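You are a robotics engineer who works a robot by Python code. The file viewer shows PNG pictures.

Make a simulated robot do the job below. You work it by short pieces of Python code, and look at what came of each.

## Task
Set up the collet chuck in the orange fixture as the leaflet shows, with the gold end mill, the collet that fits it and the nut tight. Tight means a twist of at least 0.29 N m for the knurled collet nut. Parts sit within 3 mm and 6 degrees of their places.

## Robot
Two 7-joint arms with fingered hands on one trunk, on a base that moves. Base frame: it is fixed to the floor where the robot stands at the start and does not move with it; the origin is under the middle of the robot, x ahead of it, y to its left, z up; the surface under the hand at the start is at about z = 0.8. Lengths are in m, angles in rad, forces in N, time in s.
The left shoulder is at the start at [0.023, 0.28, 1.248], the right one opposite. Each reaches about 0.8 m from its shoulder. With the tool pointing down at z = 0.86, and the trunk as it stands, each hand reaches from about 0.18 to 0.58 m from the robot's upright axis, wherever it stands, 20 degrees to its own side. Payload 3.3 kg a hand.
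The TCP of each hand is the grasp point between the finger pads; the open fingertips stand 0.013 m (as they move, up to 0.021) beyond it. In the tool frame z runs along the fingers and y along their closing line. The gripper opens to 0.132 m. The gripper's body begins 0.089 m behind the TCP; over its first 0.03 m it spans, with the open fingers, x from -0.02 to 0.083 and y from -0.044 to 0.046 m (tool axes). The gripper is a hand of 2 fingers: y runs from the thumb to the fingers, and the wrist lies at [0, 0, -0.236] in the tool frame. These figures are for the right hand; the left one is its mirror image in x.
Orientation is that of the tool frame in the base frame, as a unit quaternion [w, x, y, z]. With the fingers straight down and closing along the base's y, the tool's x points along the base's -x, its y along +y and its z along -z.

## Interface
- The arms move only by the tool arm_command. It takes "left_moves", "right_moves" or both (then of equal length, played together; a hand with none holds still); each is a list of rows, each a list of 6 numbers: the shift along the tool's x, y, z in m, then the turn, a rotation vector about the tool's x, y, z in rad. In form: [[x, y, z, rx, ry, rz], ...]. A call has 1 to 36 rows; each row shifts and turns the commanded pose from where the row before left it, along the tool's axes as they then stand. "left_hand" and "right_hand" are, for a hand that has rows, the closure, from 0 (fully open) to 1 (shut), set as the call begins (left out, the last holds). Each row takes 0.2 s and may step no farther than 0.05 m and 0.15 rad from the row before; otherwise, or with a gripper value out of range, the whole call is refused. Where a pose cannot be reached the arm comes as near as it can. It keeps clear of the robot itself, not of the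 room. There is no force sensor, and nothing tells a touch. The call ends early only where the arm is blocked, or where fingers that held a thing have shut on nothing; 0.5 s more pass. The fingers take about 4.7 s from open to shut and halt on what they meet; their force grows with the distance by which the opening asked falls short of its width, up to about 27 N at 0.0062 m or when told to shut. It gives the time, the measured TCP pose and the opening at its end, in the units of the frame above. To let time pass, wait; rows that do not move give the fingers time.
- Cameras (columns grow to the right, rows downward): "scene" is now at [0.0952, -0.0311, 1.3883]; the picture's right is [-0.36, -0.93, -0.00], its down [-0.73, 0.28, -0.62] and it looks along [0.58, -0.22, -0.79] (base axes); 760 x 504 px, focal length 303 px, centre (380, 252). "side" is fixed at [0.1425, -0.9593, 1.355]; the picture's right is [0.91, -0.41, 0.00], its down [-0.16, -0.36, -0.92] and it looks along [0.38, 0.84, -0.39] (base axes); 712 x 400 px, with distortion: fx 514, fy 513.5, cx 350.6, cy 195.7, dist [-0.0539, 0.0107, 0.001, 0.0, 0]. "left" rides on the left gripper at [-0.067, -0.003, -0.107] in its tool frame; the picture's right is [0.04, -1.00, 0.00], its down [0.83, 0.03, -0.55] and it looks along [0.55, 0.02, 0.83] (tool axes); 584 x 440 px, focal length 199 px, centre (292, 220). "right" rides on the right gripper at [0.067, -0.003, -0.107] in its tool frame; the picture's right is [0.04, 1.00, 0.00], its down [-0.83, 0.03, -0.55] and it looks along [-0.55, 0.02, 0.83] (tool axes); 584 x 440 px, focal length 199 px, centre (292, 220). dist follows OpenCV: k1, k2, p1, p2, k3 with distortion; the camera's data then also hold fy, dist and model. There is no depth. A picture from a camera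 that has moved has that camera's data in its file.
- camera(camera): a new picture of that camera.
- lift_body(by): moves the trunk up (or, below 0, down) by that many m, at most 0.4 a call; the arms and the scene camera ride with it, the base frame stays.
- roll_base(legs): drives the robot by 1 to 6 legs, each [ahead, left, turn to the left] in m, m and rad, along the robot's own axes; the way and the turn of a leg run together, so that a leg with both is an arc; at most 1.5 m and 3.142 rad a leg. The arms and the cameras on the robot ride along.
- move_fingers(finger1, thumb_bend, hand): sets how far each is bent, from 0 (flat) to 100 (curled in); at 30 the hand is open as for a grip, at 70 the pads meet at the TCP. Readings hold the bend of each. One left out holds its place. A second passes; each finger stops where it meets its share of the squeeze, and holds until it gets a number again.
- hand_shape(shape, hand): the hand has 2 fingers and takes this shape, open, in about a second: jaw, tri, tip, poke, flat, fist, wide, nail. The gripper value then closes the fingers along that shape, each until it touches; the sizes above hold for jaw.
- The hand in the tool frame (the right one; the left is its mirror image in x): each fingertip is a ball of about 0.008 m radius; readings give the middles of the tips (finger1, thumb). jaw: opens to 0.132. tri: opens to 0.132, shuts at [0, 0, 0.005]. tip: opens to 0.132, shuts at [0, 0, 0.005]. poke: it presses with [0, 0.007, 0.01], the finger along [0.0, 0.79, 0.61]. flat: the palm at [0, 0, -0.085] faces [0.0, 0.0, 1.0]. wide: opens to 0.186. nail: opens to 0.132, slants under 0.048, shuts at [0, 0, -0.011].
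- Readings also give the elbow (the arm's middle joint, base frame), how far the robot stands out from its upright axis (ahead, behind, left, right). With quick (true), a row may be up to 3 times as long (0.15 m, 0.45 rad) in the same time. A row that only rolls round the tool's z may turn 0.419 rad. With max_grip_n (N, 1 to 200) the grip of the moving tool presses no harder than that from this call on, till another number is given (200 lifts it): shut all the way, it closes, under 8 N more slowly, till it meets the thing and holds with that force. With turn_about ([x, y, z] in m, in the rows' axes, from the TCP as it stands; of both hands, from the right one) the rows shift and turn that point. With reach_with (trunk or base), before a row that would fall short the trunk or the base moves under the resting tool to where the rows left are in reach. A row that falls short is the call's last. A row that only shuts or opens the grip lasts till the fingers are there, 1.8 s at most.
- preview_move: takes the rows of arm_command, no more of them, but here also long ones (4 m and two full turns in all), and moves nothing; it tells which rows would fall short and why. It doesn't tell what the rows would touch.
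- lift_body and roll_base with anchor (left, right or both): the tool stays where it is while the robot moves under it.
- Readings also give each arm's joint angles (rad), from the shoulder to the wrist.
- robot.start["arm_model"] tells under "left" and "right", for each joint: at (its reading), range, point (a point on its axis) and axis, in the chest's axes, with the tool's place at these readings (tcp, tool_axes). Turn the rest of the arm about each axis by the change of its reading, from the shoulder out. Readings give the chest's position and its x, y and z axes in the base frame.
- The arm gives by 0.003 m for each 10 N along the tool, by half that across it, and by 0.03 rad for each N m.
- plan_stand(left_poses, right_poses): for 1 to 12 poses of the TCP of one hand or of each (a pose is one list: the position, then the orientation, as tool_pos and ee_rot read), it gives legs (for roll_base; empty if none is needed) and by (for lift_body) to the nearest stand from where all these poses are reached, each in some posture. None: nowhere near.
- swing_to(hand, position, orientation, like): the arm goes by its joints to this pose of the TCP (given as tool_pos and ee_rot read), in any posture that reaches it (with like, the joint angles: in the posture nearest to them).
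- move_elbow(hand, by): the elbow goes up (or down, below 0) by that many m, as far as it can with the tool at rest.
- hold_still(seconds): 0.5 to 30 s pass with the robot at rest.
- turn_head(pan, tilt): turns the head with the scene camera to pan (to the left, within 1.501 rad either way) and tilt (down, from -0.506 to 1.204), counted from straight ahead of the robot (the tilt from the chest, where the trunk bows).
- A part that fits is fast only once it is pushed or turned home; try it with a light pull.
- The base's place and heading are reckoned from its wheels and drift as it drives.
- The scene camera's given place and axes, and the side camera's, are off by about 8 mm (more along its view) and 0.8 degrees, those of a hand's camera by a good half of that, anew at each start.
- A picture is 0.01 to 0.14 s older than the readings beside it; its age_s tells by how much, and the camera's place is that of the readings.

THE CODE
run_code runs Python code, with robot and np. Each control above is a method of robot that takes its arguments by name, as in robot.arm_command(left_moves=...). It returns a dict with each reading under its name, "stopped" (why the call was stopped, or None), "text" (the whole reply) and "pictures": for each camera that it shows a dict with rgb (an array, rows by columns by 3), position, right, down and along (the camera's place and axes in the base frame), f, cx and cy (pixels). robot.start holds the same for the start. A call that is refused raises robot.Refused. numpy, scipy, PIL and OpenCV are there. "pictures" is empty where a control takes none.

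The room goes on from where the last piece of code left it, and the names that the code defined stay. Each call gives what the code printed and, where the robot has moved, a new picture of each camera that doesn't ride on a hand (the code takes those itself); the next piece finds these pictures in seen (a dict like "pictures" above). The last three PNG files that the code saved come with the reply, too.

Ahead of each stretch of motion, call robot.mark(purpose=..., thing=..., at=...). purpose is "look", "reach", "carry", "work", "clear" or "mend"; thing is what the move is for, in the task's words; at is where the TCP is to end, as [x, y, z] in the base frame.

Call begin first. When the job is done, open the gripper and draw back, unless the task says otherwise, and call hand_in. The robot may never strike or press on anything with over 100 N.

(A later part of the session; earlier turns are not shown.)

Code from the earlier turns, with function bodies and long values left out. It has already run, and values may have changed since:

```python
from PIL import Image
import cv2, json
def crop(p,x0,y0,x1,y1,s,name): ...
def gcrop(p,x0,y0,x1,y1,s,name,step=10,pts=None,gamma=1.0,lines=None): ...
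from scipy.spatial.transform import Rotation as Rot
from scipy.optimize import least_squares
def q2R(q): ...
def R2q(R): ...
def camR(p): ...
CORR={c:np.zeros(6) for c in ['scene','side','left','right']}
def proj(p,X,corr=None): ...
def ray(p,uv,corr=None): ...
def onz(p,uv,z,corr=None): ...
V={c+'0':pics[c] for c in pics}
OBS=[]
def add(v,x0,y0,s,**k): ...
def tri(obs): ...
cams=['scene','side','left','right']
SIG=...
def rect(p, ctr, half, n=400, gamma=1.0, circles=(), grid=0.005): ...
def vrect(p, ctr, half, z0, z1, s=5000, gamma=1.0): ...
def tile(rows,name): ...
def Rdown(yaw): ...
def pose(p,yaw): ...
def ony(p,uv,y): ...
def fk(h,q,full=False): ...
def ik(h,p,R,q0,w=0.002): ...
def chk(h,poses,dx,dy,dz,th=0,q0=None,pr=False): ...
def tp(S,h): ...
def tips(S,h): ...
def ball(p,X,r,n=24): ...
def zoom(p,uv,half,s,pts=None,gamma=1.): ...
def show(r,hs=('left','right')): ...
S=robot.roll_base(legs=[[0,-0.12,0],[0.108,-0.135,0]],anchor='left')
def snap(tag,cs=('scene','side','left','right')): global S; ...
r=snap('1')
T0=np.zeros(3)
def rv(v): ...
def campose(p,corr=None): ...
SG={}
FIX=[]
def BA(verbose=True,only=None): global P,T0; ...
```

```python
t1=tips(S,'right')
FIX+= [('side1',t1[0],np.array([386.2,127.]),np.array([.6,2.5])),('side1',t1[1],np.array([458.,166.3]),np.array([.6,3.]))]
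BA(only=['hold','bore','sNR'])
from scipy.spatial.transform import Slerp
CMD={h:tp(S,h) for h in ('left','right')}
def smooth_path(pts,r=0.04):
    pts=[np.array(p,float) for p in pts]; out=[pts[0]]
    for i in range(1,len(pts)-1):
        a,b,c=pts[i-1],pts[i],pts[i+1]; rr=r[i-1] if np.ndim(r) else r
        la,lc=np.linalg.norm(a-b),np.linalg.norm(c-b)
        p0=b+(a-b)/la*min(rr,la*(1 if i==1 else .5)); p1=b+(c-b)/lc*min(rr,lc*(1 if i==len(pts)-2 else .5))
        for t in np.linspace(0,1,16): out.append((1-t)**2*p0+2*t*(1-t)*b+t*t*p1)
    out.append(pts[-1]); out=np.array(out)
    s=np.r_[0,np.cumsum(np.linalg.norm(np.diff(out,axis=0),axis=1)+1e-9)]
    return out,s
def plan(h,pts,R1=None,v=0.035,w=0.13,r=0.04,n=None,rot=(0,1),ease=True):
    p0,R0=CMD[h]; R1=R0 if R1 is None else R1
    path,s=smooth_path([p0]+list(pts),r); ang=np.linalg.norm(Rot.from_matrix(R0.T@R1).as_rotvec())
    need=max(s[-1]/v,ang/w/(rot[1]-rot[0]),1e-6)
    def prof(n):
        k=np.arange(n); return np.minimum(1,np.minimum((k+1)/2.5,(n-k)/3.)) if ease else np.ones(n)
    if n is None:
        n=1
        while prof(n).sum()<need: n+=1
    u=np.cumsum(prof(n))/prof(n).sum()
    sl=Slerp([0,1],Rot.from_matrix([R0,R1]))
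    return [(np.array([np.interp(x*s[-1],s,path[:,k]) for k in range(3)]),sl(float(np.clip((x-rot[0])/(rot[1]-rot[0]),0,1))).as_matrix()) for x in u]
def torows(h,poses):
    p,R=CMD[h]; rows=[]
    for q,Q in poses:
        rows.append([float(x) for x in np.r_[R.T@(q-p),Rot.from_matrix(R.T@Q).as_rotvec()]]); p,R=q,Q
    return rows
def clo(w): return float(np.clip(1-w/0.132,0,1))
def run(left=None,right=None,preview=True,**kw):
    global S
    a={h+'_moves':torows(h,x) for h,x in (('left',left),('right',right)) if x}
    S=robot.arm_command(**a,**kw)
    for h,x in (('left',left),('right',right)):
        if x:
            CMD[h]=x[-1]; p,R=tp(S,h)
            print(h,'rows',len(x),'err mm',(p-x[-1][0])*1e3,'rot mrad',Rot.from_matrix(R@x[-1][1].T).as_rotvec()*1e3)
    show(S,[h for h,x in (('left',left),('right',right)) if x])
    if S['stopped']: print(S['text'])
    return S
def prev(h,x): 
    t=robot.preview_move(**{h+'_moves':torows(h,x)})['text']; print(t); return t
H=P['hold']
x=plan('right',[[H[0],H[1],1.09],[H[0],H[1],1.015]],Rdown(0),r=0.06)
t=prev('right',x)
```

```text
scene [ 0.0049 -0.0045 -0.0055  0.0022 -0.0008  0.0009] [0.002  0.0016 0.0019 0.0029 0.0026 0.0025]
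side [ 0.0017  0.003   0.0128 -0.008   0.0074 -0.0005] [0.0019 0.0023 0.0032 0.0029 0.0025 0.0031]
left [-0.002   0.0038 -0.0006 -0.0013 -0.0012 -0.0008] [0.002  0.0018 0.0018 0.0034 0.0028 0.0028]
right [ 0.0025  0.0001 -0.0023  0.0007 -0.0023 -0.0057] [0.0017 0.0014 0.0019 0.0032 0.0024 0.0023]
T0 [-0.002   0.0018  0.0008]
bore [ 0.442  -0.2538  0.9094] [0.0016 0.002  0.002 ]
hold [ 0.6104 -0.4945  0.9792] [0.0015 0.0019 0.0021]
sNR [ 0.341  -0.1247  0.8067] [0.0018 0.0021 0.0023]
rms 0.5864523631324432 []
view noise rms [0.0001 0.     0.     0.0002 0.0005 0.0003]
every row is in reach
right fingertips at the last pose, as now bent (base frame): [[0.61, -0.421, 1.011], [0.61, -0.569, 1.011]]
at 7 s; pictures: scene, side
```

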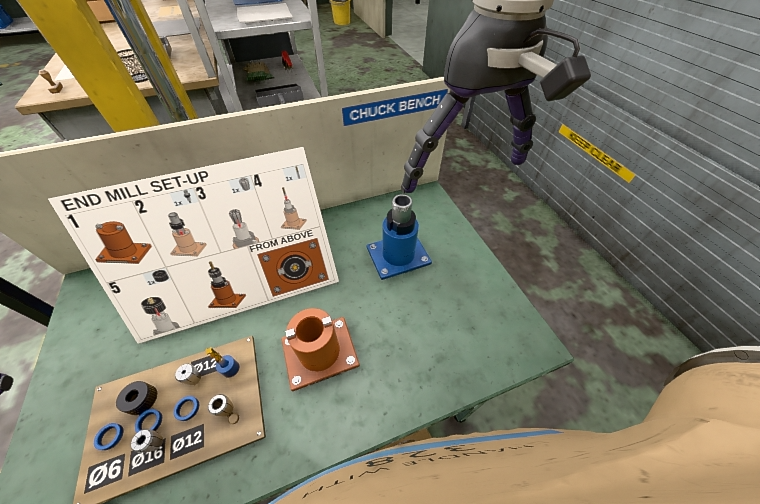

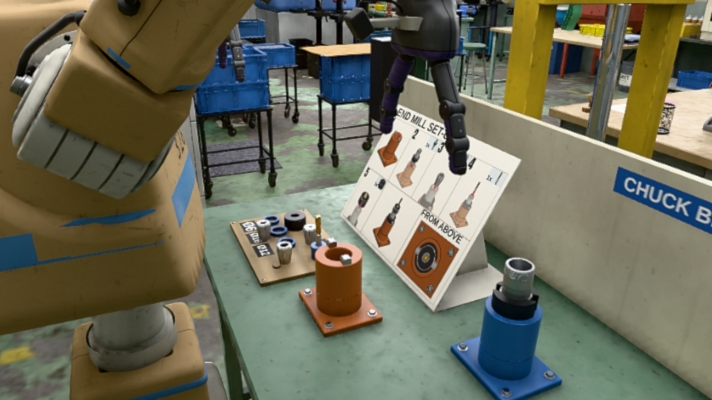

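```python
robot.mark(purpose='reach',thing='collet chuck in the blue stand',at=[float(H[0]),float(H[1]),0.957])
run(right=x,right_hand=clo(0.068))
snap('2',('scene','side','right'))
def circ(c,r,n=60):
    th=np.linspace(0,2*np.pi,n,endpoint=False); return np.array(c)+r*np.stack([np.cos(th),np.sin(th),0*th],1)
gcrop(V['right2'],142,20,442,320,4,'a.png',step=20,gamma=.7,pts=np.vstack([proj(V['right2'],circ(H,.02)),proj(V['right2'],circ(H-[0,0,.048],.0315)),proj(V['right2'],np.array(list(P.values())))]))
```

```text
right rows 10 err mm [-0.3319 -0.2524  2.2   ] rot mrad [ 2. -0. -0.]
stopped: None t 9.9 base [0.1071, -0.2519, -0.004] chest [0.1116, -0.2528, 1.2478]
right [ 0.6101 -0.4948  1.0172] yaw -0.00 z-axis [ 0.     0.002 -1.   ] w 0.0678 bend [50.0, 49.0] tips [[-0.0004, 0.0419, 0.0053], [0.0, -0.0422, 0.005]] q [2.016, 0.155, -2.34, 1.051, -1.157, 0.705, 0.88]
at 10 s; pictures: scene, side, a.png
```

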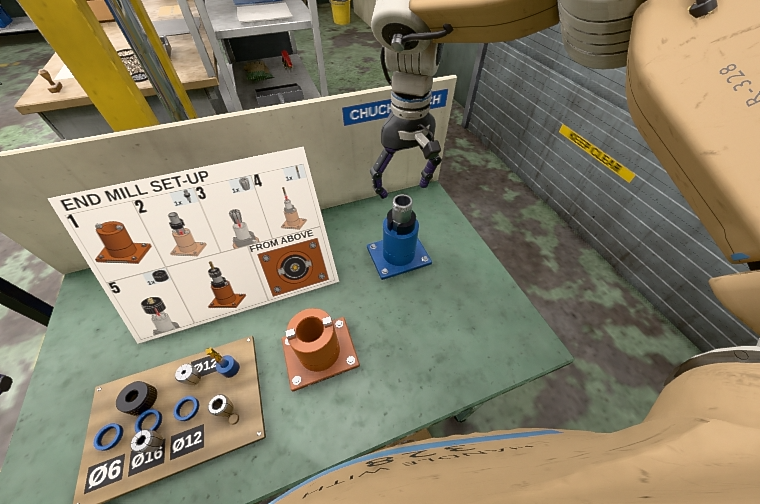

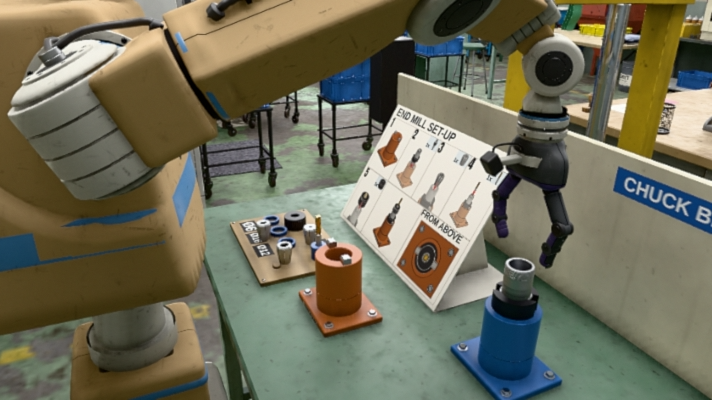

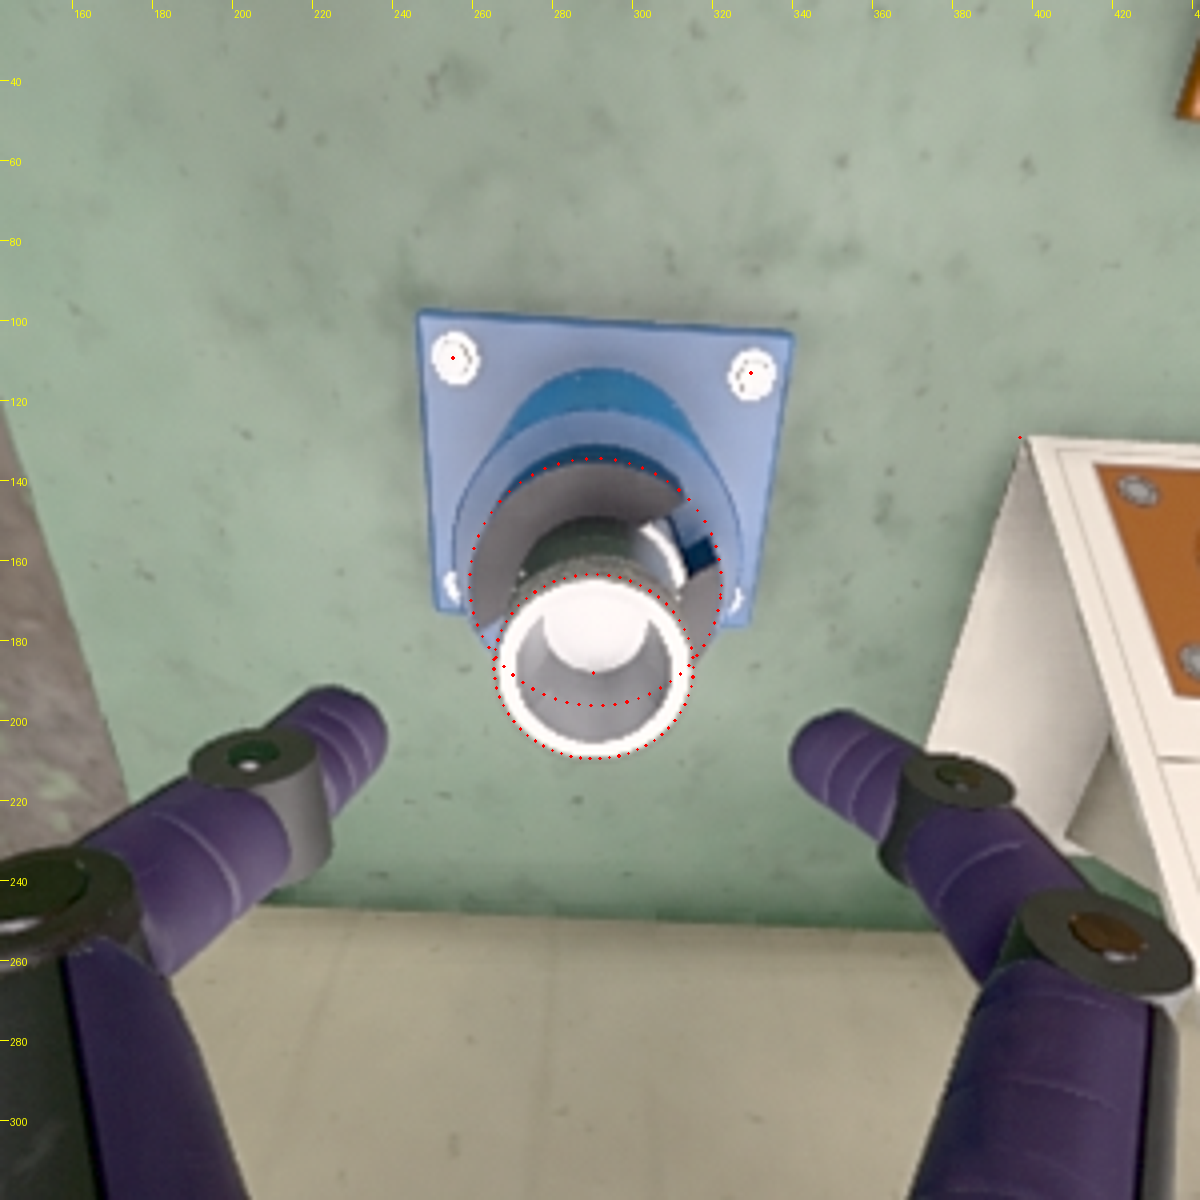

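```python
from scipy.ndimage import map_coordinates, gaussian_filter1d
def fitcirc(p,c,r,sign=0,band=0.002,arcs=None,n=90,chan=None,pr=True,fixr=False):
    # sign +1: brighter outside, -1: brighter inside
    g=p['rgb'].astype(float); g=g.mean(2) if chan is None else g@np.array(chan,float)
    c=np.array(c,float); th=np.linspace(0,360,n,endpoint=False)
    if arcs: th=np.array([t for t in th if any((t-a)%360<=(b-a) for a,b in arcs)])
    th=np.radians(th); D=np.stack([np.cos(th),np.sin(th),0*th],1)
    for it in range(3):
        rs=r+np.linspace(-band,band,81); X=c+D[:,None,:]*rs[None,:,None]
        uv=proj(p,X.reshape(-1,3))-.5
        I=map_coordinates(g,[uv[:,1],uv[:,0]],order=3,mode='nearest').reshape(len(th),-1)
        G=gaussian_filter1d(I,3,axis=1,order=1,mode='nearest'); G=np.abs(G) if sign==0 else G*sign
        k=G.argmax(1); E=c[:2]+D[:,:2]*rs[k][:,None]
        s=least_squares(lambda x:np.r_[np.linalg.norm(E-x[:2],axis=1)-(r if fixr else x[2]),(x[2]-r)*1e-3],[c[0],c[1],r],loss='cauchy',f_scale=3e-4,x_scale=1e-3)
        c[:2]=s.x[:2]; r=s.x[2]; band=max(band*.7,0.001)
    if pr: print('circle',c,'r %.5f'%r,'mad mm %.3f'%(np.median(np.abs(s.fun))*1e3))
    return c,r
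def addc(v,name,c,sg=.15):
    OBS[:]=[o for o in OBS if not(o[0]==v and o[1]==name)]
    OBS.append((v,name,proj(V[v],c))); SG[(v,name)]=sg
c,r=fitcirc(V['right2'],H,.0195,-1); c2,r2=fitcirc(V['right2'],H,.0155,1,arcs=[(-120,120)])
addc('right2','hold',c)
add('right2',142,20,4,bNR=(456,358),bNL=(753,374),lBR=(1025,436))
tile([[rect(V['right2'],c+[0,0,-.048],0.045,800,gamma=.5,circles=(.02,.031)),V['right2']['rgb']],
      [zoom(V[v],proj(V[v],X),32,6,ball(V[v],X,.008),.6) for v in ['side2','scene2'] for X in tips(S,'right')]],'a.png')
```

```text
circle [ 0.6108 -0.4945  0.9792] r 0.01926 mad mm 0.095
circle [ 0.6108 -0.4945  0.9792] r 0.01568 mad mm 0.073
at 10 s; pictures: a.png
```

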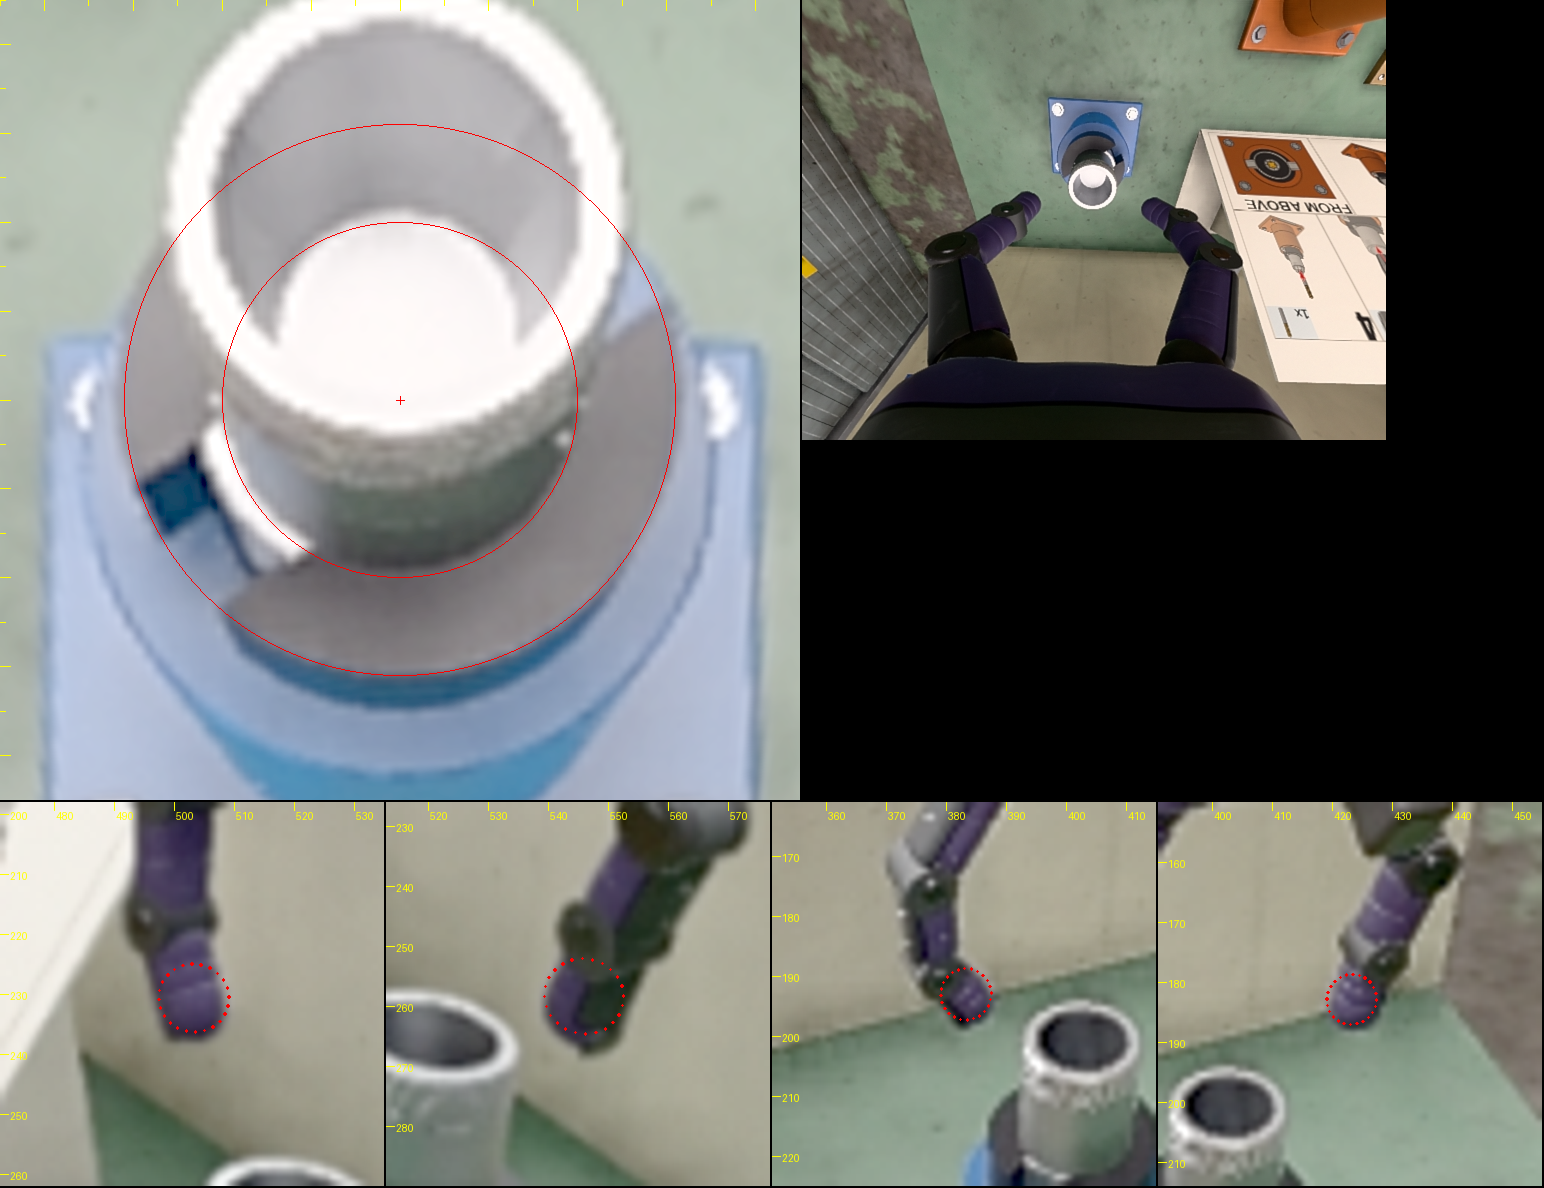

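```python
t1=tips(S,'right')
FIX+= [('side2',t1[0],np.array([502.7,231.5]),np.array([.6,2.])),('side2',t1[1],np.array([545.8,260.]),np.array([.8,2.5])),
       ('scene2',t1[0],np.array([382.3,193.2]),np.array([.7,1.5])),('scene2',t1[1],np.array([423.3,183.2]),np.array([.7,1.5]))]
BA(only=['hold','bore','sNR'])
H=P['hold'].copy()
def sync(h): CMD[h]=tp(S,h)
sync('right')
run(right=plan('right',[[H[0],H[1],0.958]],Rdown(0),v=0.02),right_hand=clo(0.056))
snap('3',('scene','side','right'))
c,r=fitcirc(V['right3'],H,.0193,-1); c2,r2=fitcirc(V['right3'],H,.0157,1,arcs=[(-120,120)])
gcrop(V['right3'],142,70,442,370,3,'a.png',step=20,gamma=.7,pts=np.vstack([proj(V['right3'],circ(H,.0193)),proj(V['right3'],circ(H-[0,0,.048],.031))]))
```

```text
scene [ 0.006  -0.0045 -0.0053  0.0035 -0.0016  0.0013] [0.0014 0.0014 0.0016 0.0023 0.002  0.0024]
side [ 0.0016  0.0033  0.0131 -0.007   0.0078 -0.002 ] [0.0016 0.0021 0.0021 0.0025 0.0021 0.0024]
left [-0.0011  0.0042 -0.0008 -0.0002 -0.0009 -0.0006] [0.0016 0.0016 0.0015 0.003  0.0027 0.0023]
right [ 0.0019 -0.0001 -0.0027 -0.0012 -0.0026 -0.0061] [0.0009 0.0009 0.0015 0.0021 0.0018 0.0023]
T0 [-0.0019  0.0017  0.0009]
bore [ 0.4422 -0.2546  0.9104] [0.0011 0.0011 0.0015]
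hold [ 0.6103 -0.4952  0.9804] [0.0009 0.0009 0.0014]
sNR [ 0.3415 -0.1258  0.8077] [0.0014 0.0013 0.0017]
rms 0.5901593811185373 []
view noise rms [0.0001 0.     0.     0.0004 0.0005 0.0003]
right rows 5 err mm [ 1.1643  0.5098 -1.4   ] rot mrad [0. 2. 0.]
stopped: None t 11.2 base [0.1071, -0.2519, -0.004] chest [0.1118, -0.2528, 1.2479]
right [ 0.6115 -0.4947  0.9566] yaw -0.00 z-axis [-0.002  0.    -1.   ] w 0.0562 bend [53.0, 53.0] tips [[-0.0001, 0.0362, 0.0044], [-0.0001, -0.0357, 0.0049]] q [1.869, 0.183, -2.278, 1.035, -1.126, 0.565, 0.881]
circle [ 0.6094 -0.4944  0.9804] r 0.01889 mad mm 0.070
circle [ 0.6094 -0.4944  0.9804] r 0.01559 mad mm 0.050
at 11 s; pictures: scene, side, a.png
```

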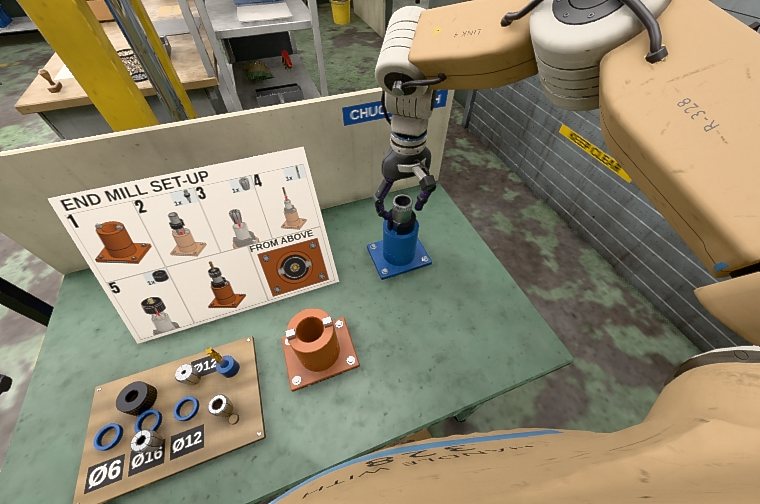

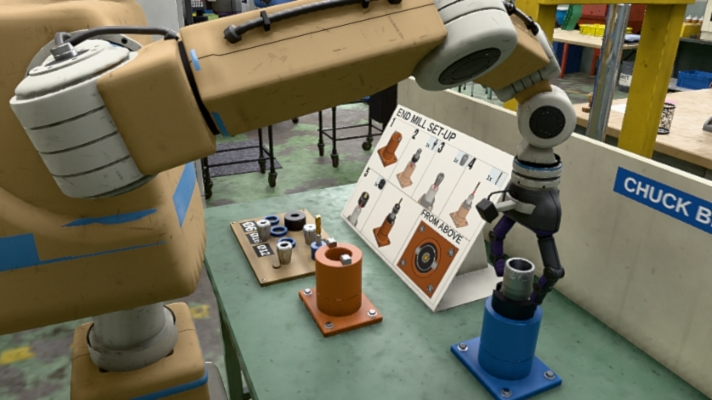

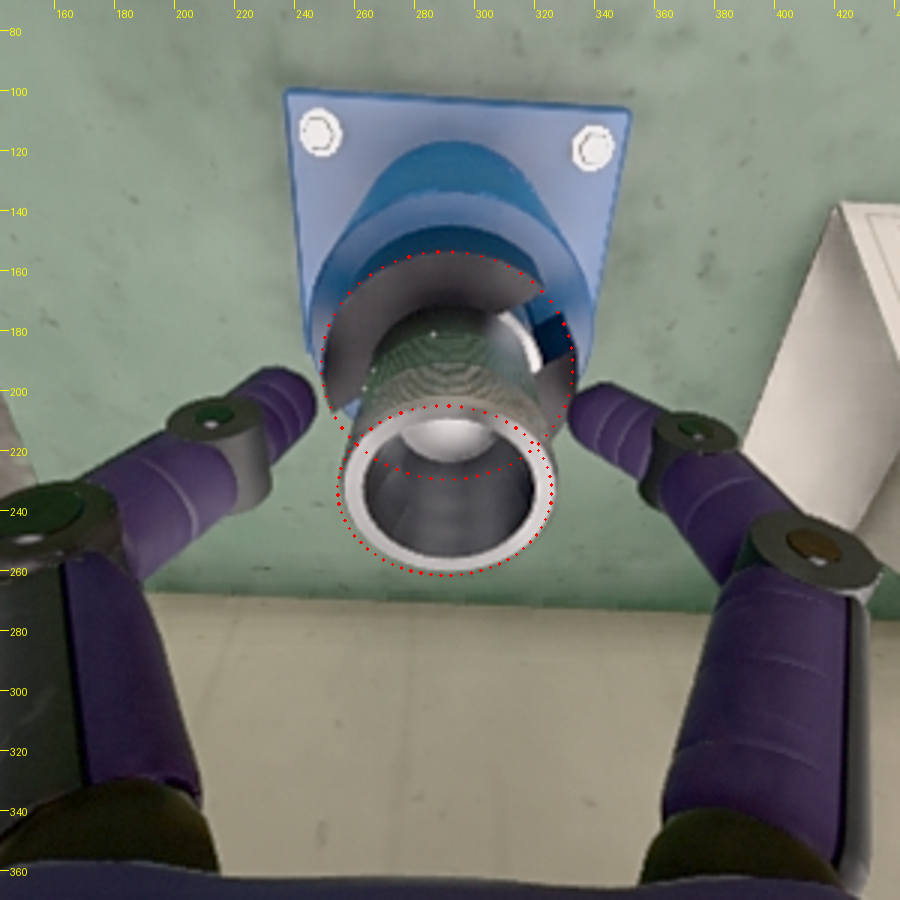

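```python
for v in V:
    p=V[v]
    if p['cam'] in('left','right'):
        t,R=tp(p['S'],p['cam']); print(v,R.T@(p['position']-t),R.T@p['along'],R.T@p['right'])
    elif p['cam']=='scene': print(v,p['position'],p['along'],p['right'],p['S']['chest position'])
addc('right3','hold',c)
add('right3',142,70,3,bNR=(320,132),bNL=(594,148),lBR=(837,202))
tile([[zoom(V[v],proj(V[v],X),40,8,np.vstack([ball(V[v],X,.008),proj(V[v],circ([H[0],H[1],X[2]],.02))]),.6) for X in tips(S,'right')] for v in ['right3','side3']],'a.png')
```

```text
scene0 [ 0.0952 -0.0311  1.3883] [ 0.576  -0.2207 -0.7871] [-0.3578 -0.9338 -0.0001] [0.0063, -0.0018, 1.2466]
left0 [-0.0669 -0.0029 -0.1065] [0.5511 0.0214 0.8341] [ 0.0406 -0.9992 -0.0012]
right0 [ 0.0664 -0.0025 -0.1073] [-0.5513  0.0196  0.834 ] [0.0381 0.9993 0.0017]
scene1 [ 0.1982 -0.2828  1.3888] [ 0.5763 -0.2226 -0.7864] [-0.359  -0.9333  0.0011] [0.1105, -0.2521, 1.2476]
left1 [-0.0659 -0.0041 -0.1072] [0.5517 0.0239 0.8338] [ 0.0409 -0.9992  0.0016]
right1 [ 0.0659 -0.0032 -0.1073] [-0.554   0.021   0.8322] [0.0405 0.9991 0.0017]
scene2 [ 0.1993 -0.2824  1.3883] [ 0.5756 -0.2228 -0.7868] [-0.359  -0.9333  0.0016] [0.1116, -0.2528, 1.2478]
right2 [ 0.0655 -0.0032 -0.1075] [-0.5524  0.0217  0.8332] [ 0.039   0.9993 -0.0002]
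scene3 [ 0.1995 -0.2824  1.3883] [ 0.5754 -0.2228 -0.7869] [-0.3591 -0.9333  0.0017] [0.1118, -0.2528, 1.2479]
right3 [ 0.067  -0.0039 -0.1067] [-0.5536  0.0224  0.8325] [ 0.039   0.9992 -0.0009]
at 11 s; pictures: a.png
```

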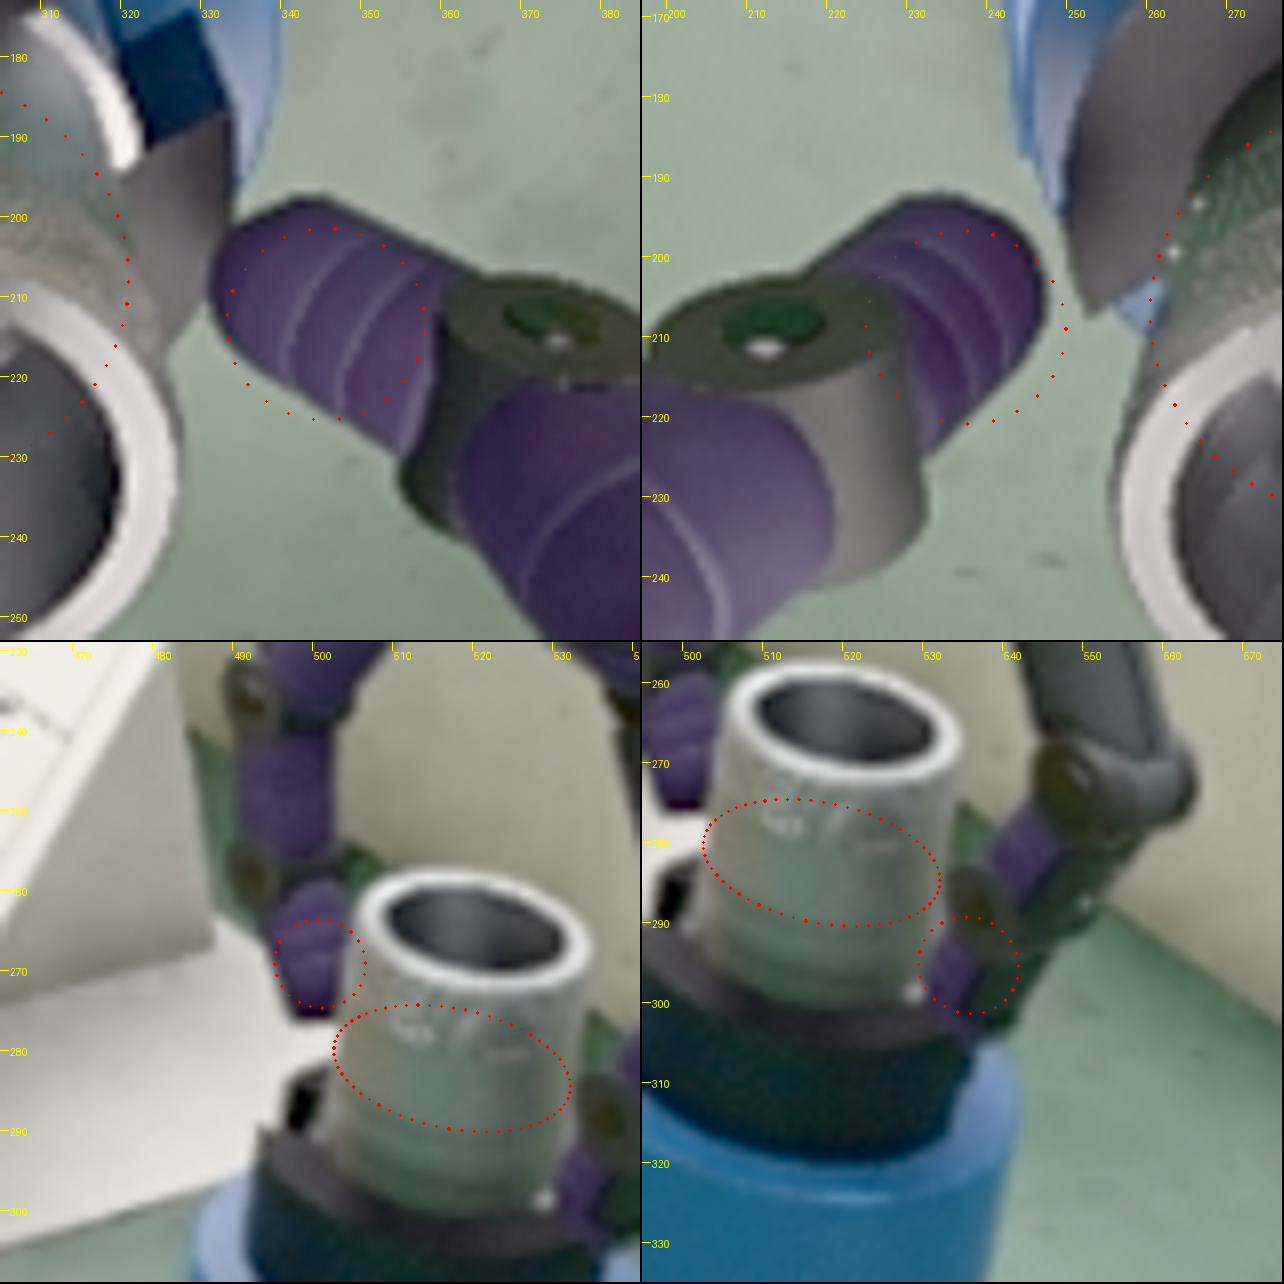

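```python
MT={'right':np.array([0.0665,-0.0032,-0.1071]),'left':np.array([-0.0665,-0.0032,-0.1071])}
def _mr(al,rt):
    al=np.array(al);rt=np.array(rt); M=np.array([rt,np.cross(al,rt),al]).T; U,_,W=np.linalg.svd(M); return U@W
MR={'right':_mr([-0.5525,0.0220,0.8332],[0.0398,0.9992,0.0]),'left':_mr([0.5525,0.0220,0.8332],[0.0398,-0.9992,0.0])}
def tpc(p):
    h=p['cam']; R=camR(p)@MR[h].T; return np.array(p['position'])-R@MT[h],R
def tipsc(p):
    t,R=tpc(p); return [t+R@(np.array(x)*[0,1,1]) for x in p['S'][p['cam']+'_fingertips']]
for v in V:
    if V[v]['cam'] in MT: t,R=tpc(V[v]); print(v,t,R[:,2],R[:,1])
t1,t2,t3=[tipsc(V['right'+k]) for k in '123']; t0=tipsc(V['right0']); l0=tipsc(V['left0'])
A=np.array
FIX=[('side1',t1[0],A([386.2,127.]),A([.6,2.5])),('side1',t1[1],A([458.,166.3]),A([.6,3.])),
('side2',t2[0],A([502.7,231.5]),A([.6,2.])),('side2',t2[1],A([545.8,260.]),A([.8,2.5])),
('side3',t3[0],A([499.8,270.5]),A([.6,2.])),
('scene2',t2[0],A([382.3,193.2]),A([.7,1.5])),('scene2',t2[1],A([423.3,183.2]),A([.7,1.5])),
('right3',(t3[0]+t3[1])/2,A([289.2,207.5]),A([.5,3])),('right2',(t2[0]+t2[1])/2,A([289.2,207.]),A([.5,3])),('right0',(t0[0]+t0[1])/2,A([288.5,207.]),A([.6,3])),
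('left0',(l0[0]+l0[1])/2,A([296.3,209.]),A([.5,3]))]
import inspect
def BA(verbose=True,only=None):
    global P,T0
    cnt={}
    for o in OBS: cnt[o[1]]=cnt.get(o[1],0)+1
    names=sorted(n for n in cnt if cnt[n]>1)
    X0=np.array([tri([(v,uv) for v,m,uv in OBS if m==n]) for n in names])
    ob=[o for o in OBS if o[1] in names]; vs=sorted({o[0] for o in ob}); ob=[o for v in vs for o in ob if o[0]==v]
    grp=[([names.index(o[1]) for o in ob if o[0]==v],np.array([o[2] for o in ob if o[0]==v]),np.array([SG.get((o[0],o[1]),.3) for o in ob if o[0]==v])[:,None]) for v in vs]
    o0=27; Z=np.zeros(6)
    def res(x):
        cc={c:x[6*i:6*i+6] for i,c in enumerate(cams)}; t0=x[24:27]; X=x[o0:].reshape(-1,3)
        r=[((proj(V[v],X[g[0]],(cc[V[v]['cam']],t0,Z))-g[1])/g[2]).ravel() for i,(v,g) in enumerate(zip(vs,grp))]
        r+=[(proj(V[v],Xf,(cc[V[v]['cam']],t0,Z))-uv)/sg for v,Xf,uv,sg in FIX]
        r+=[cc[c]/SIG[c] for c in cams]+[t0/[.01,.01,.01]]
        return np.concatenate(r)
    x0=np.r_[np.concatenate([CORR[c] for c in cams]),T0,X0.ravel()]
    s=least_squares(res,x0,loss='soft_l1',f_scale=2.,x_scale='jac',max_nfev=40)
    for i,c in enumerate(cams): CORR[c]=s.x[6*i:6*i+6]
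    T0=s.x[24:27]
    for v in V: V[v]['e']=Z
    for i,n in enumerate(names): P[n]=s.x[o0:].reshape(-1,3)[i]
    cov=np.sqrt(np.diag(np.linalg.inv(s.jac.T@s.jac)))
    if verbose:
        for i,c in enumerate(cams): print(c,CORR[c],cov[6*i:6*i+6])
        print('T0',T0)
        for i,n in enumerate(names):
            if only is None or n in only: print(n,P[n],cov[o0+3*i:o0+3+3*i])
        rr=res(s.x); r=rr[:2*len(ob)].reshape(-1,2)
        print('rms',np.sqrt((r**2).mean()),[(o[0],o[1],np.round(e,1)) for o,e in zip(ob,r) if np.linalg.norm(e)>2.5])
        print('fix',rr[2*len(ob):2*len(ob)+2*len(FIX)].round(1))
BA(only=['hold','bore','sNR'])
for v in ['right2','right3']: fitcirc(V[v],P['hold'],.0191,-1); fitcirc(V[v],P['hold'],.0156,1,arcs=[(-120,120)])
```

```text
left0 [0.3474 0.0093 1.1873] [-0.0004  0.0008 -1.    ] [0.0008 1.     0.0008]
right0 [ 0.3344 -0.2371  1.1807] [-0.0014  0.0003 -1.    ] [-0.0003  1.      0.0003]
left1 [0.3429 0.0124 1.1876] [-0.001   0.0015 -1.    ] [0.0031 1.     0.0015]
right1 [ 0.4385 -0.489   1.1804] [-0.0002  0.0004 -1.    ] [-0.0007  1.      0.0004]
right2 [ 0.6111 -0.4948  1.0176] [-0.0002  0.0022 -1.    ] [0.0008 1.     0.0022]
right3 [ 0.6111 -0.4953  0.9563] [-0.0007  0.001  -1.    ] [0.0008 1.     0.001 ]
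scene [ 0.006  -0.0059 -0.0058  0.002  -0.0044  0.0001] [0.0009 0.0012 0.0012 0.0017 0.0013 0.0012]
side [ 0.0054  0.004   0.0124 -0.0052  0.0044 -0.0017] [0.0012 0.0018 0.0012 0.0018 0.0015 0.0017]
left [-0.      0.0039 -0.0024 -0.0027 -0.0038 -0.0069] [0.0005 0.0014 0.0012 0.0027 0.0016 0.0013]
right [ 0.0018  0.0021 -0.0022  0.0008  0.0013 -0.008 ] [0.0003 0.0007 0.0012 0.001  0.0009 0.0009]
T0 [-0.0026  0.0019  0.0005]
bore [ 0.443  -0.2531  0.9102] [0.0008 0.0005 0.0012]
hold [ 0.6128 -0.494   0.9794] [0.0007 0.0003 0.0012]
sNR [ 0.3415 -0.1242  0.8078] [0.0009 0.0006 0.0013]
rms 0.7119936881955812 [('right2', 'hold', array([ 4.6, -1.2])), ('side0', 'lBR', array([-2.3, -1.1]))]
fix [-0.  -0.4 -1.8 -1.   0.6 -0.2  0.  -0.5  1.5 -0.3  2.2  0.2  0.6 -0.   2.1 -0.   1.   0.  -3.3  1.1  0.6 -2.9]
circle [ 0.613  -0.4946  0.9794] r 0.01938 mad mm 0.098
circle [ 0.613  -0.4946  0.9794] r 0.01578 mad mm 0.077
circle [ 0.6127 -0.4939  0.9794] r 0.01926 mad mm 0.070
circle [ 0.6127 -0.4939  0.9794] r 0.01591 mad mm 0.050
at 11 s; pictures: none, as the robot has not moved
```

```python
def BA(verbose=True,only=None,se=(.00025,.0008)):
    global P,T0
    cnt={}
    for o in OBS: cnt[o[1]]=cnt.get(o[1],0)+1
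    names=sorted(n for n in cnt if cnt[n]>1)
    X0=np.array([tri([(v,uv) for v,m,uv in OBS if m==n]) for n in names])
    ob=[o for o in OBS if o[1] in names]; vs=sorted({o[0] for o in ob}); ob=[o for v in vs for o in ob if o[0]==v]
    grp=[([names.index(o[1]) for o in ob if o[0]==v],np.array([o[2] for o in ob if o[0]==v]),np.array([SG.get((o[0],o[1]),.25) for o in ob if o[0]==v])[:,None]) for v in vs]
    nv=len(vs); o0=27+6*nv; se=np.array([se[0]]*3+[se[1]]*3)
    def res(x):
        cc={c:x[6*i:6*i+6] for i,c in enumerate(cams)}; t0=x[24:27]; E=x[27:o0].reshape(-1,6); X=x[o0:].reshape(-1,3)
        r=[((proj(V[v],X[g[0]],(cc[V[v]['cam']],t0,E[i]))-g[1])/g[2]).ravel() for i,(v,g) in enumerate(zip(vs,grp))]
        r+=[(proj(V[v],Xf,(cc[V[v]['cam']],t0,E[vs.index(v)] if v in vs else np.zeros(6)))-uv)/sg for v,Xf,uv,sg in FIX]
        r+=[cc[c]/SIG[c] for c in cams]+[t0/[.01,.01,.01],(E/se).ravel()]
        return np.concatenate(r)
    x0=np.r_[np.concatenate([CORR[c] for c in cams]),T0,np.concatenate([V[v].get('e',np.zeros(6)) for v in vs]),X0.ravel()]
    s=least_squares(res,x0,loss='soft_l1',f_scale=2.,x_scale='jac',max_nfev=15,ftol=1e-4)
    for i,c in enumerate(cams): CORR[c]=s.x[6*i:6*i+6]
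    T0=s.x[24:27]
    for i,v in enumerate(vs): V[v]['e']=s.x[27+6*i:33+6*i]
    for i,n in enumerate(names): P[n]=s.x[o0:].reshape(-1,3)[i]
    cov=np.sqrt(np.diag(np.linalg.inv(s.jac.T@s.jac)))
    if verbose:
        for i,c in enumerate(cams): print(c,CORR[c],cov[6*i:6*i+6])
        print('T0',T0)
        for i,n in enumerate(names):
            if only is None or n in only: print(n,P[n],cov[o0+3*i:o0+3+3*i])
        rr=res(s.x); r=rr[:2*len(ob)].reshape(-1,2)
        print('rms',np.sqrt((r**2).mean()),[(o[0],o[1],np.round(e,1)) for o,e in zip(ob,r) if np.linalg.norm(e)>2.5])
        print('fix',rr[2*len(ob):2*len(ob)+2*len(FIX)].round(1))
        print('view noise rms mm/mrad',1e3*np.sqrt((s.x[27:o0].reshape(-1,6)**2).mean(0)))
for o in OBS:
    if o[1] in('lBR','lBL','lTL','lTR'): SG[(o[0],o[1])]=.6
BA(only=['hold','bore','sNR'])
print(V['right3']['e'])
for v in ['right2','right3']: fitcirc(V[v],P['hold'],.0191,-1); fitcirc(V[v],P['hold'],.0156,1,arcs=[(-120,120)])
```

```text
scene [ 0.0062 -0.0059 -0.0036  0.003  -0.004   0.0019] [0.0009 0.0013 0.0013 0.002  0.0016 0.0021]
side [ 0.0027  0.0037  0.0146 -0.0052  0.0074 -0.0014] [0.0015 0.0019 0.0014 0.0022 0.0018 0.002 ]
left [-0.0007  0.0031 -0.0019 -0.0011 -0.002  -0.0026] [0.0006 0.0013 0.0013 0.0026 0.0023 0.0017]
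right [ 0.0021  0.0018 -0.0015 -0.0003  0.     -0.0062] [0.0004 0.0007 0.0012 0.0015 0.0013 0.0019]
T0 [-0.0018  0.0011  0.0009]
bore [ 0.4437 -0.2539  0.911 ] [0.0008 0.0005 0.0012]
hold [ 0.6122 -0.4941  0.98  ] [0.0007 0.0003 0.0012]
sNR [ 0.3429 -0.1253  0.8089] [0.001  0.0007 0.0014]
rms 0.6893002477279988 [('scene0', 'r6', array([-2.7, -0.4])), ('scene0', 'kL', array([ 0.2, -3.1]))]
fix [-0.3 -0.4 -1.2 -1.   0.4 -0.1  0.1 -0.4  1.3 -0.1  1.7  0.2  0.3 -0.   2.6 -0.1 -0.2  0.2 -1.5  0.8  0.1 -2.2]
view noise rms mm/mrad [0.1429 0.1373 0.0717 0.4076 0.3516 0.2878]
[ 0.0002 -0.0002  0.0002 -0.0003  0.0001  0.0002]
circle [ 0.6123 -0.4942  0.98  ] r 0.01920 mad mm 0.096
circle [ 0.6123 -0.4943  0.98  ] r 0.01563 mad mm 0.074
circle [ 0.6122 -0.4941  0.98  ] r 0.01901 mad mm 0.072
circle [ 0.6121 -0.4941  0.98  ] r 0.01569 mad mm 0.047
at 11 s; pictures: none, as the robot has not moved
```

```python
def synv(v):
    p=V[v]; t,R=tpc(p); e=p.get('e',np.zeros(6)); CMD[p['cam']]=(t+e[:3],R)
synv('right3'); H=P['hold'].copy()
x=plan('right',[[0.6120,-0.4942,0.9585]],Rdown(0),n=1)
run(right=x+x*3,right_hand=1.0)
snap('4',('scene','side','right'))
print(tpc(V['right4']))
c,r=fitcirc(V['right4'],H,.0191,-1); c2,r2=fitcirc(V['right4'],H,.0157,1,arcs=[(-120,120)])
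gcrop(V['right4'],172,100,412,320,4,'a.png',step=20,gamma=.7,pts=np.vstack([proj(V['right4'],circ(H,.0191)),proj(V['right4'],circ(H-[0,0,.048],.031))]))
```

```text
right rows 4 err mm [0.  0.3 0.6] rot mrad [ 0.  2. -0.]
stopped: None t 12.5 base [0.1071, -0.2519, -0.004] chest [0.1116, -0.2527, 1.2479]
right [ 0.612  -0.4939  0.9591] yaw -0.00 z-axis [-0.002  0.    -1.   ] w 0.0368 bend [59.0, 58.0] tips [[0.0002, 0.0247, 0.0047], [-0.0004, -0.0277, 0.0054]] q [1.873, 0.175, -2.278, 1.026, -1.129, 0.572, 0.88]
(array([ 0.6095, -0.4938,  0.9609]), array([[-1.    ,  0.0007, -0.0014],
       [ 0.0007,  1.    ,  0.001 ],
       [ 0.0014,  0.001 , -1.    ]]))
circle [ 0.611 -0.495  0.98 ] r 0.01936 mad mm 0.053
circle [ 0.611 -0.495  0.98 ] r 0.01600 mad mm 0.052
at 12 s; pictures: scene, side, a.png
```

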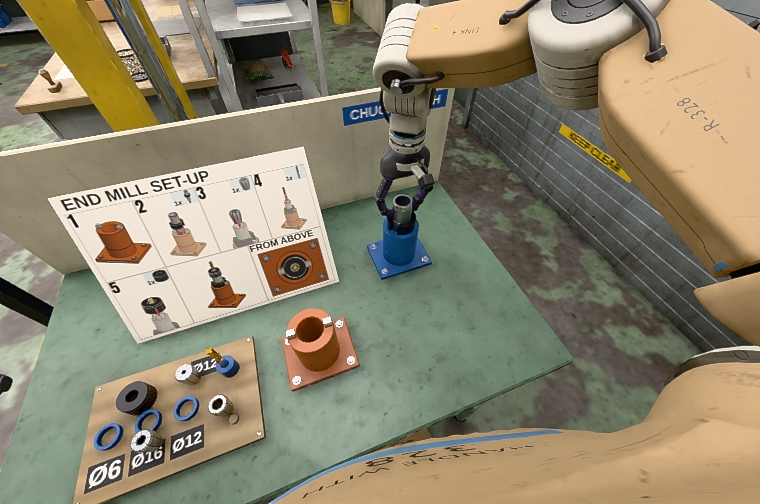

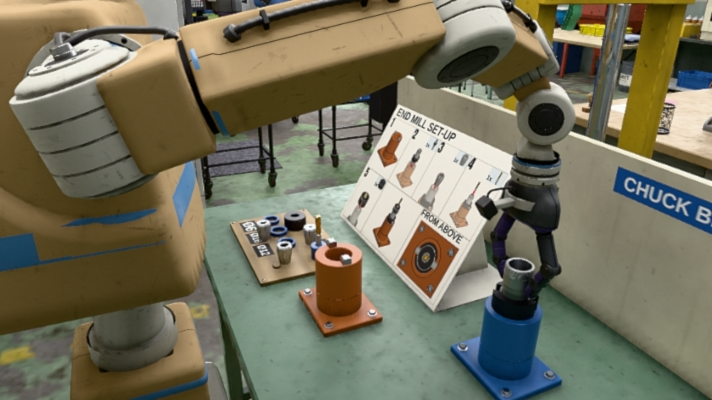

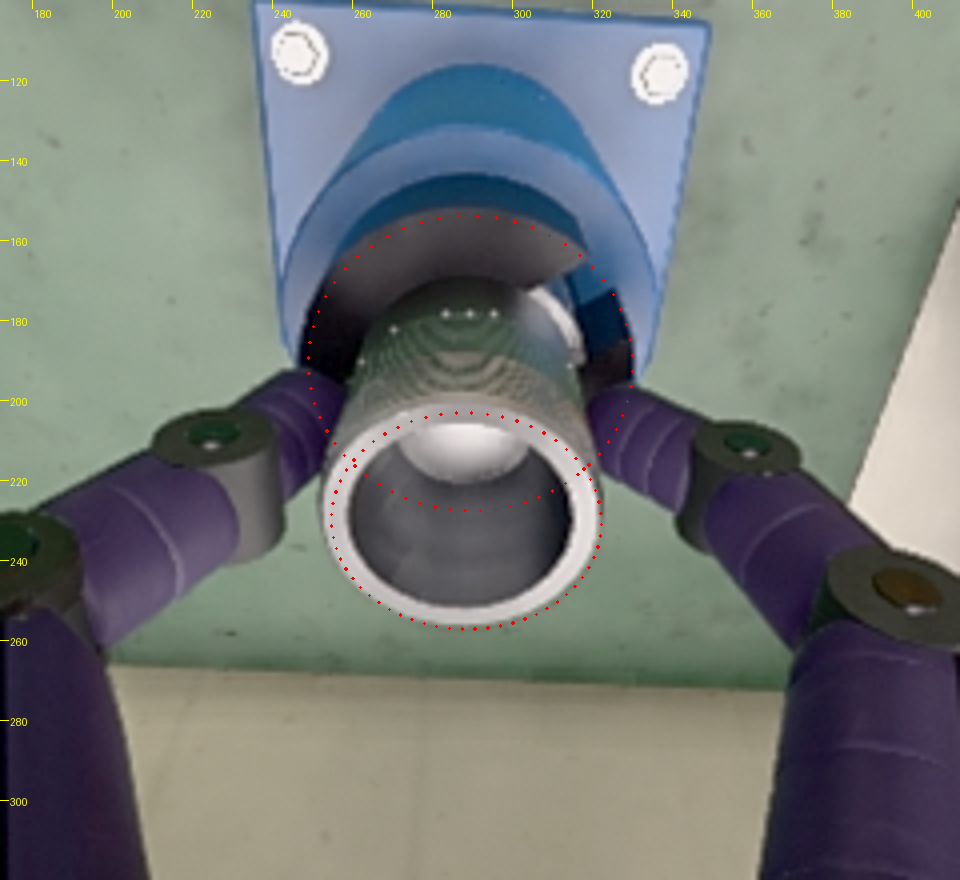

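```python
F=P['bore'].copy()
def intool(p,X):
    t,R=tpc(p); return R.T@(np.array(X)-t-p.get('e',np.zeros(6))[:3])
print('top in tool',intool(V['right4'],c))
robot.mark(purpose='carry',thing='collet chuck to the orange fixture',at=[float(F[0]),float(F[1]),0.9585])
p0=CMD['right'][0]
x=plan('right',[p0+[0,0,0.095]],v=0.016); prev('right',x)
run(right=x)
snap('5',('scene','side','right'))
print(tpc(V['right5']))
t,R=tpc(V['right5']); g=t+R@intool(V['right4'],c)
c5,r=fitcirc(V['right5'],g,.0191,-1,band=.003); c2,r2=fitcirc(V['right5'],c5,.0157,1,arcs=[(-120,120)]); print(intool(V['right5'],c5))
gcrop(V['right5'],172,100,412,320,4,'a.png',step=20,gamma=.7,pts=np.vstack([proj(V['right5'],circ(c5,.0191)),proj(V['right5'],circ(c5-[0,0,.048],.031))]))
tile([[vrect(V['side5'],c5,.05,.88,1.1,4000,.6),vrect(V['scene5'],c5,.05,.88,1.1,4000,.6),rect(V['right5'],c5+[0,0,-.048],0.045,800,gamma=.5,circles=(.02,.031))]],'b.png')
```

```text
top in tool [-0.0016 -0.0011 -0.0191]
every row is in reach
right fingertips at the last pose, as now bent (base frame): [[0.611, -0.468, 1.049], [0.611, -0.522, 1.049]]
right rows 8 err mm [-0.4  1.3  0.6] rot mrad [ 0. -4. -4.]
stopped: None t 15.1 base [0.1071, -0.2519, -0.004] chest [0.1123, -0.2541, 1.2467]
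right [ 0.6116 -0.4929  1.0541] yaw -0.23 z-axis [ 0.004 -0.    -1.   ] w 0.0337 bend [60.0, 60.0] tips [[0.0001, 0.0249, 0.0049], [-0.0004, -0.0242, 0.0036]] q [2.065, 0.127, -2.309, 0.974, -1.286, 0.754, 0.777]
(array([ 0.6107, -0.4965,  1.0546]), array([[-1.    ,  0.0008,  0.0023],
       [ 0.0008,  1.    , -0.0022],
       [-0.0023, -0.0022, -1.    ]]))
circle [ 0.6112 -0.4992  1.0737] r 0.02032 mad mm 0.663
circle [ 0.6085 -0.4997  1.0737] r 0.01732 mad mm 0.580
[-0.0006 -0.0027 -0.0191]
at 15 s; pictures: scene, side, a.png, b.png
```

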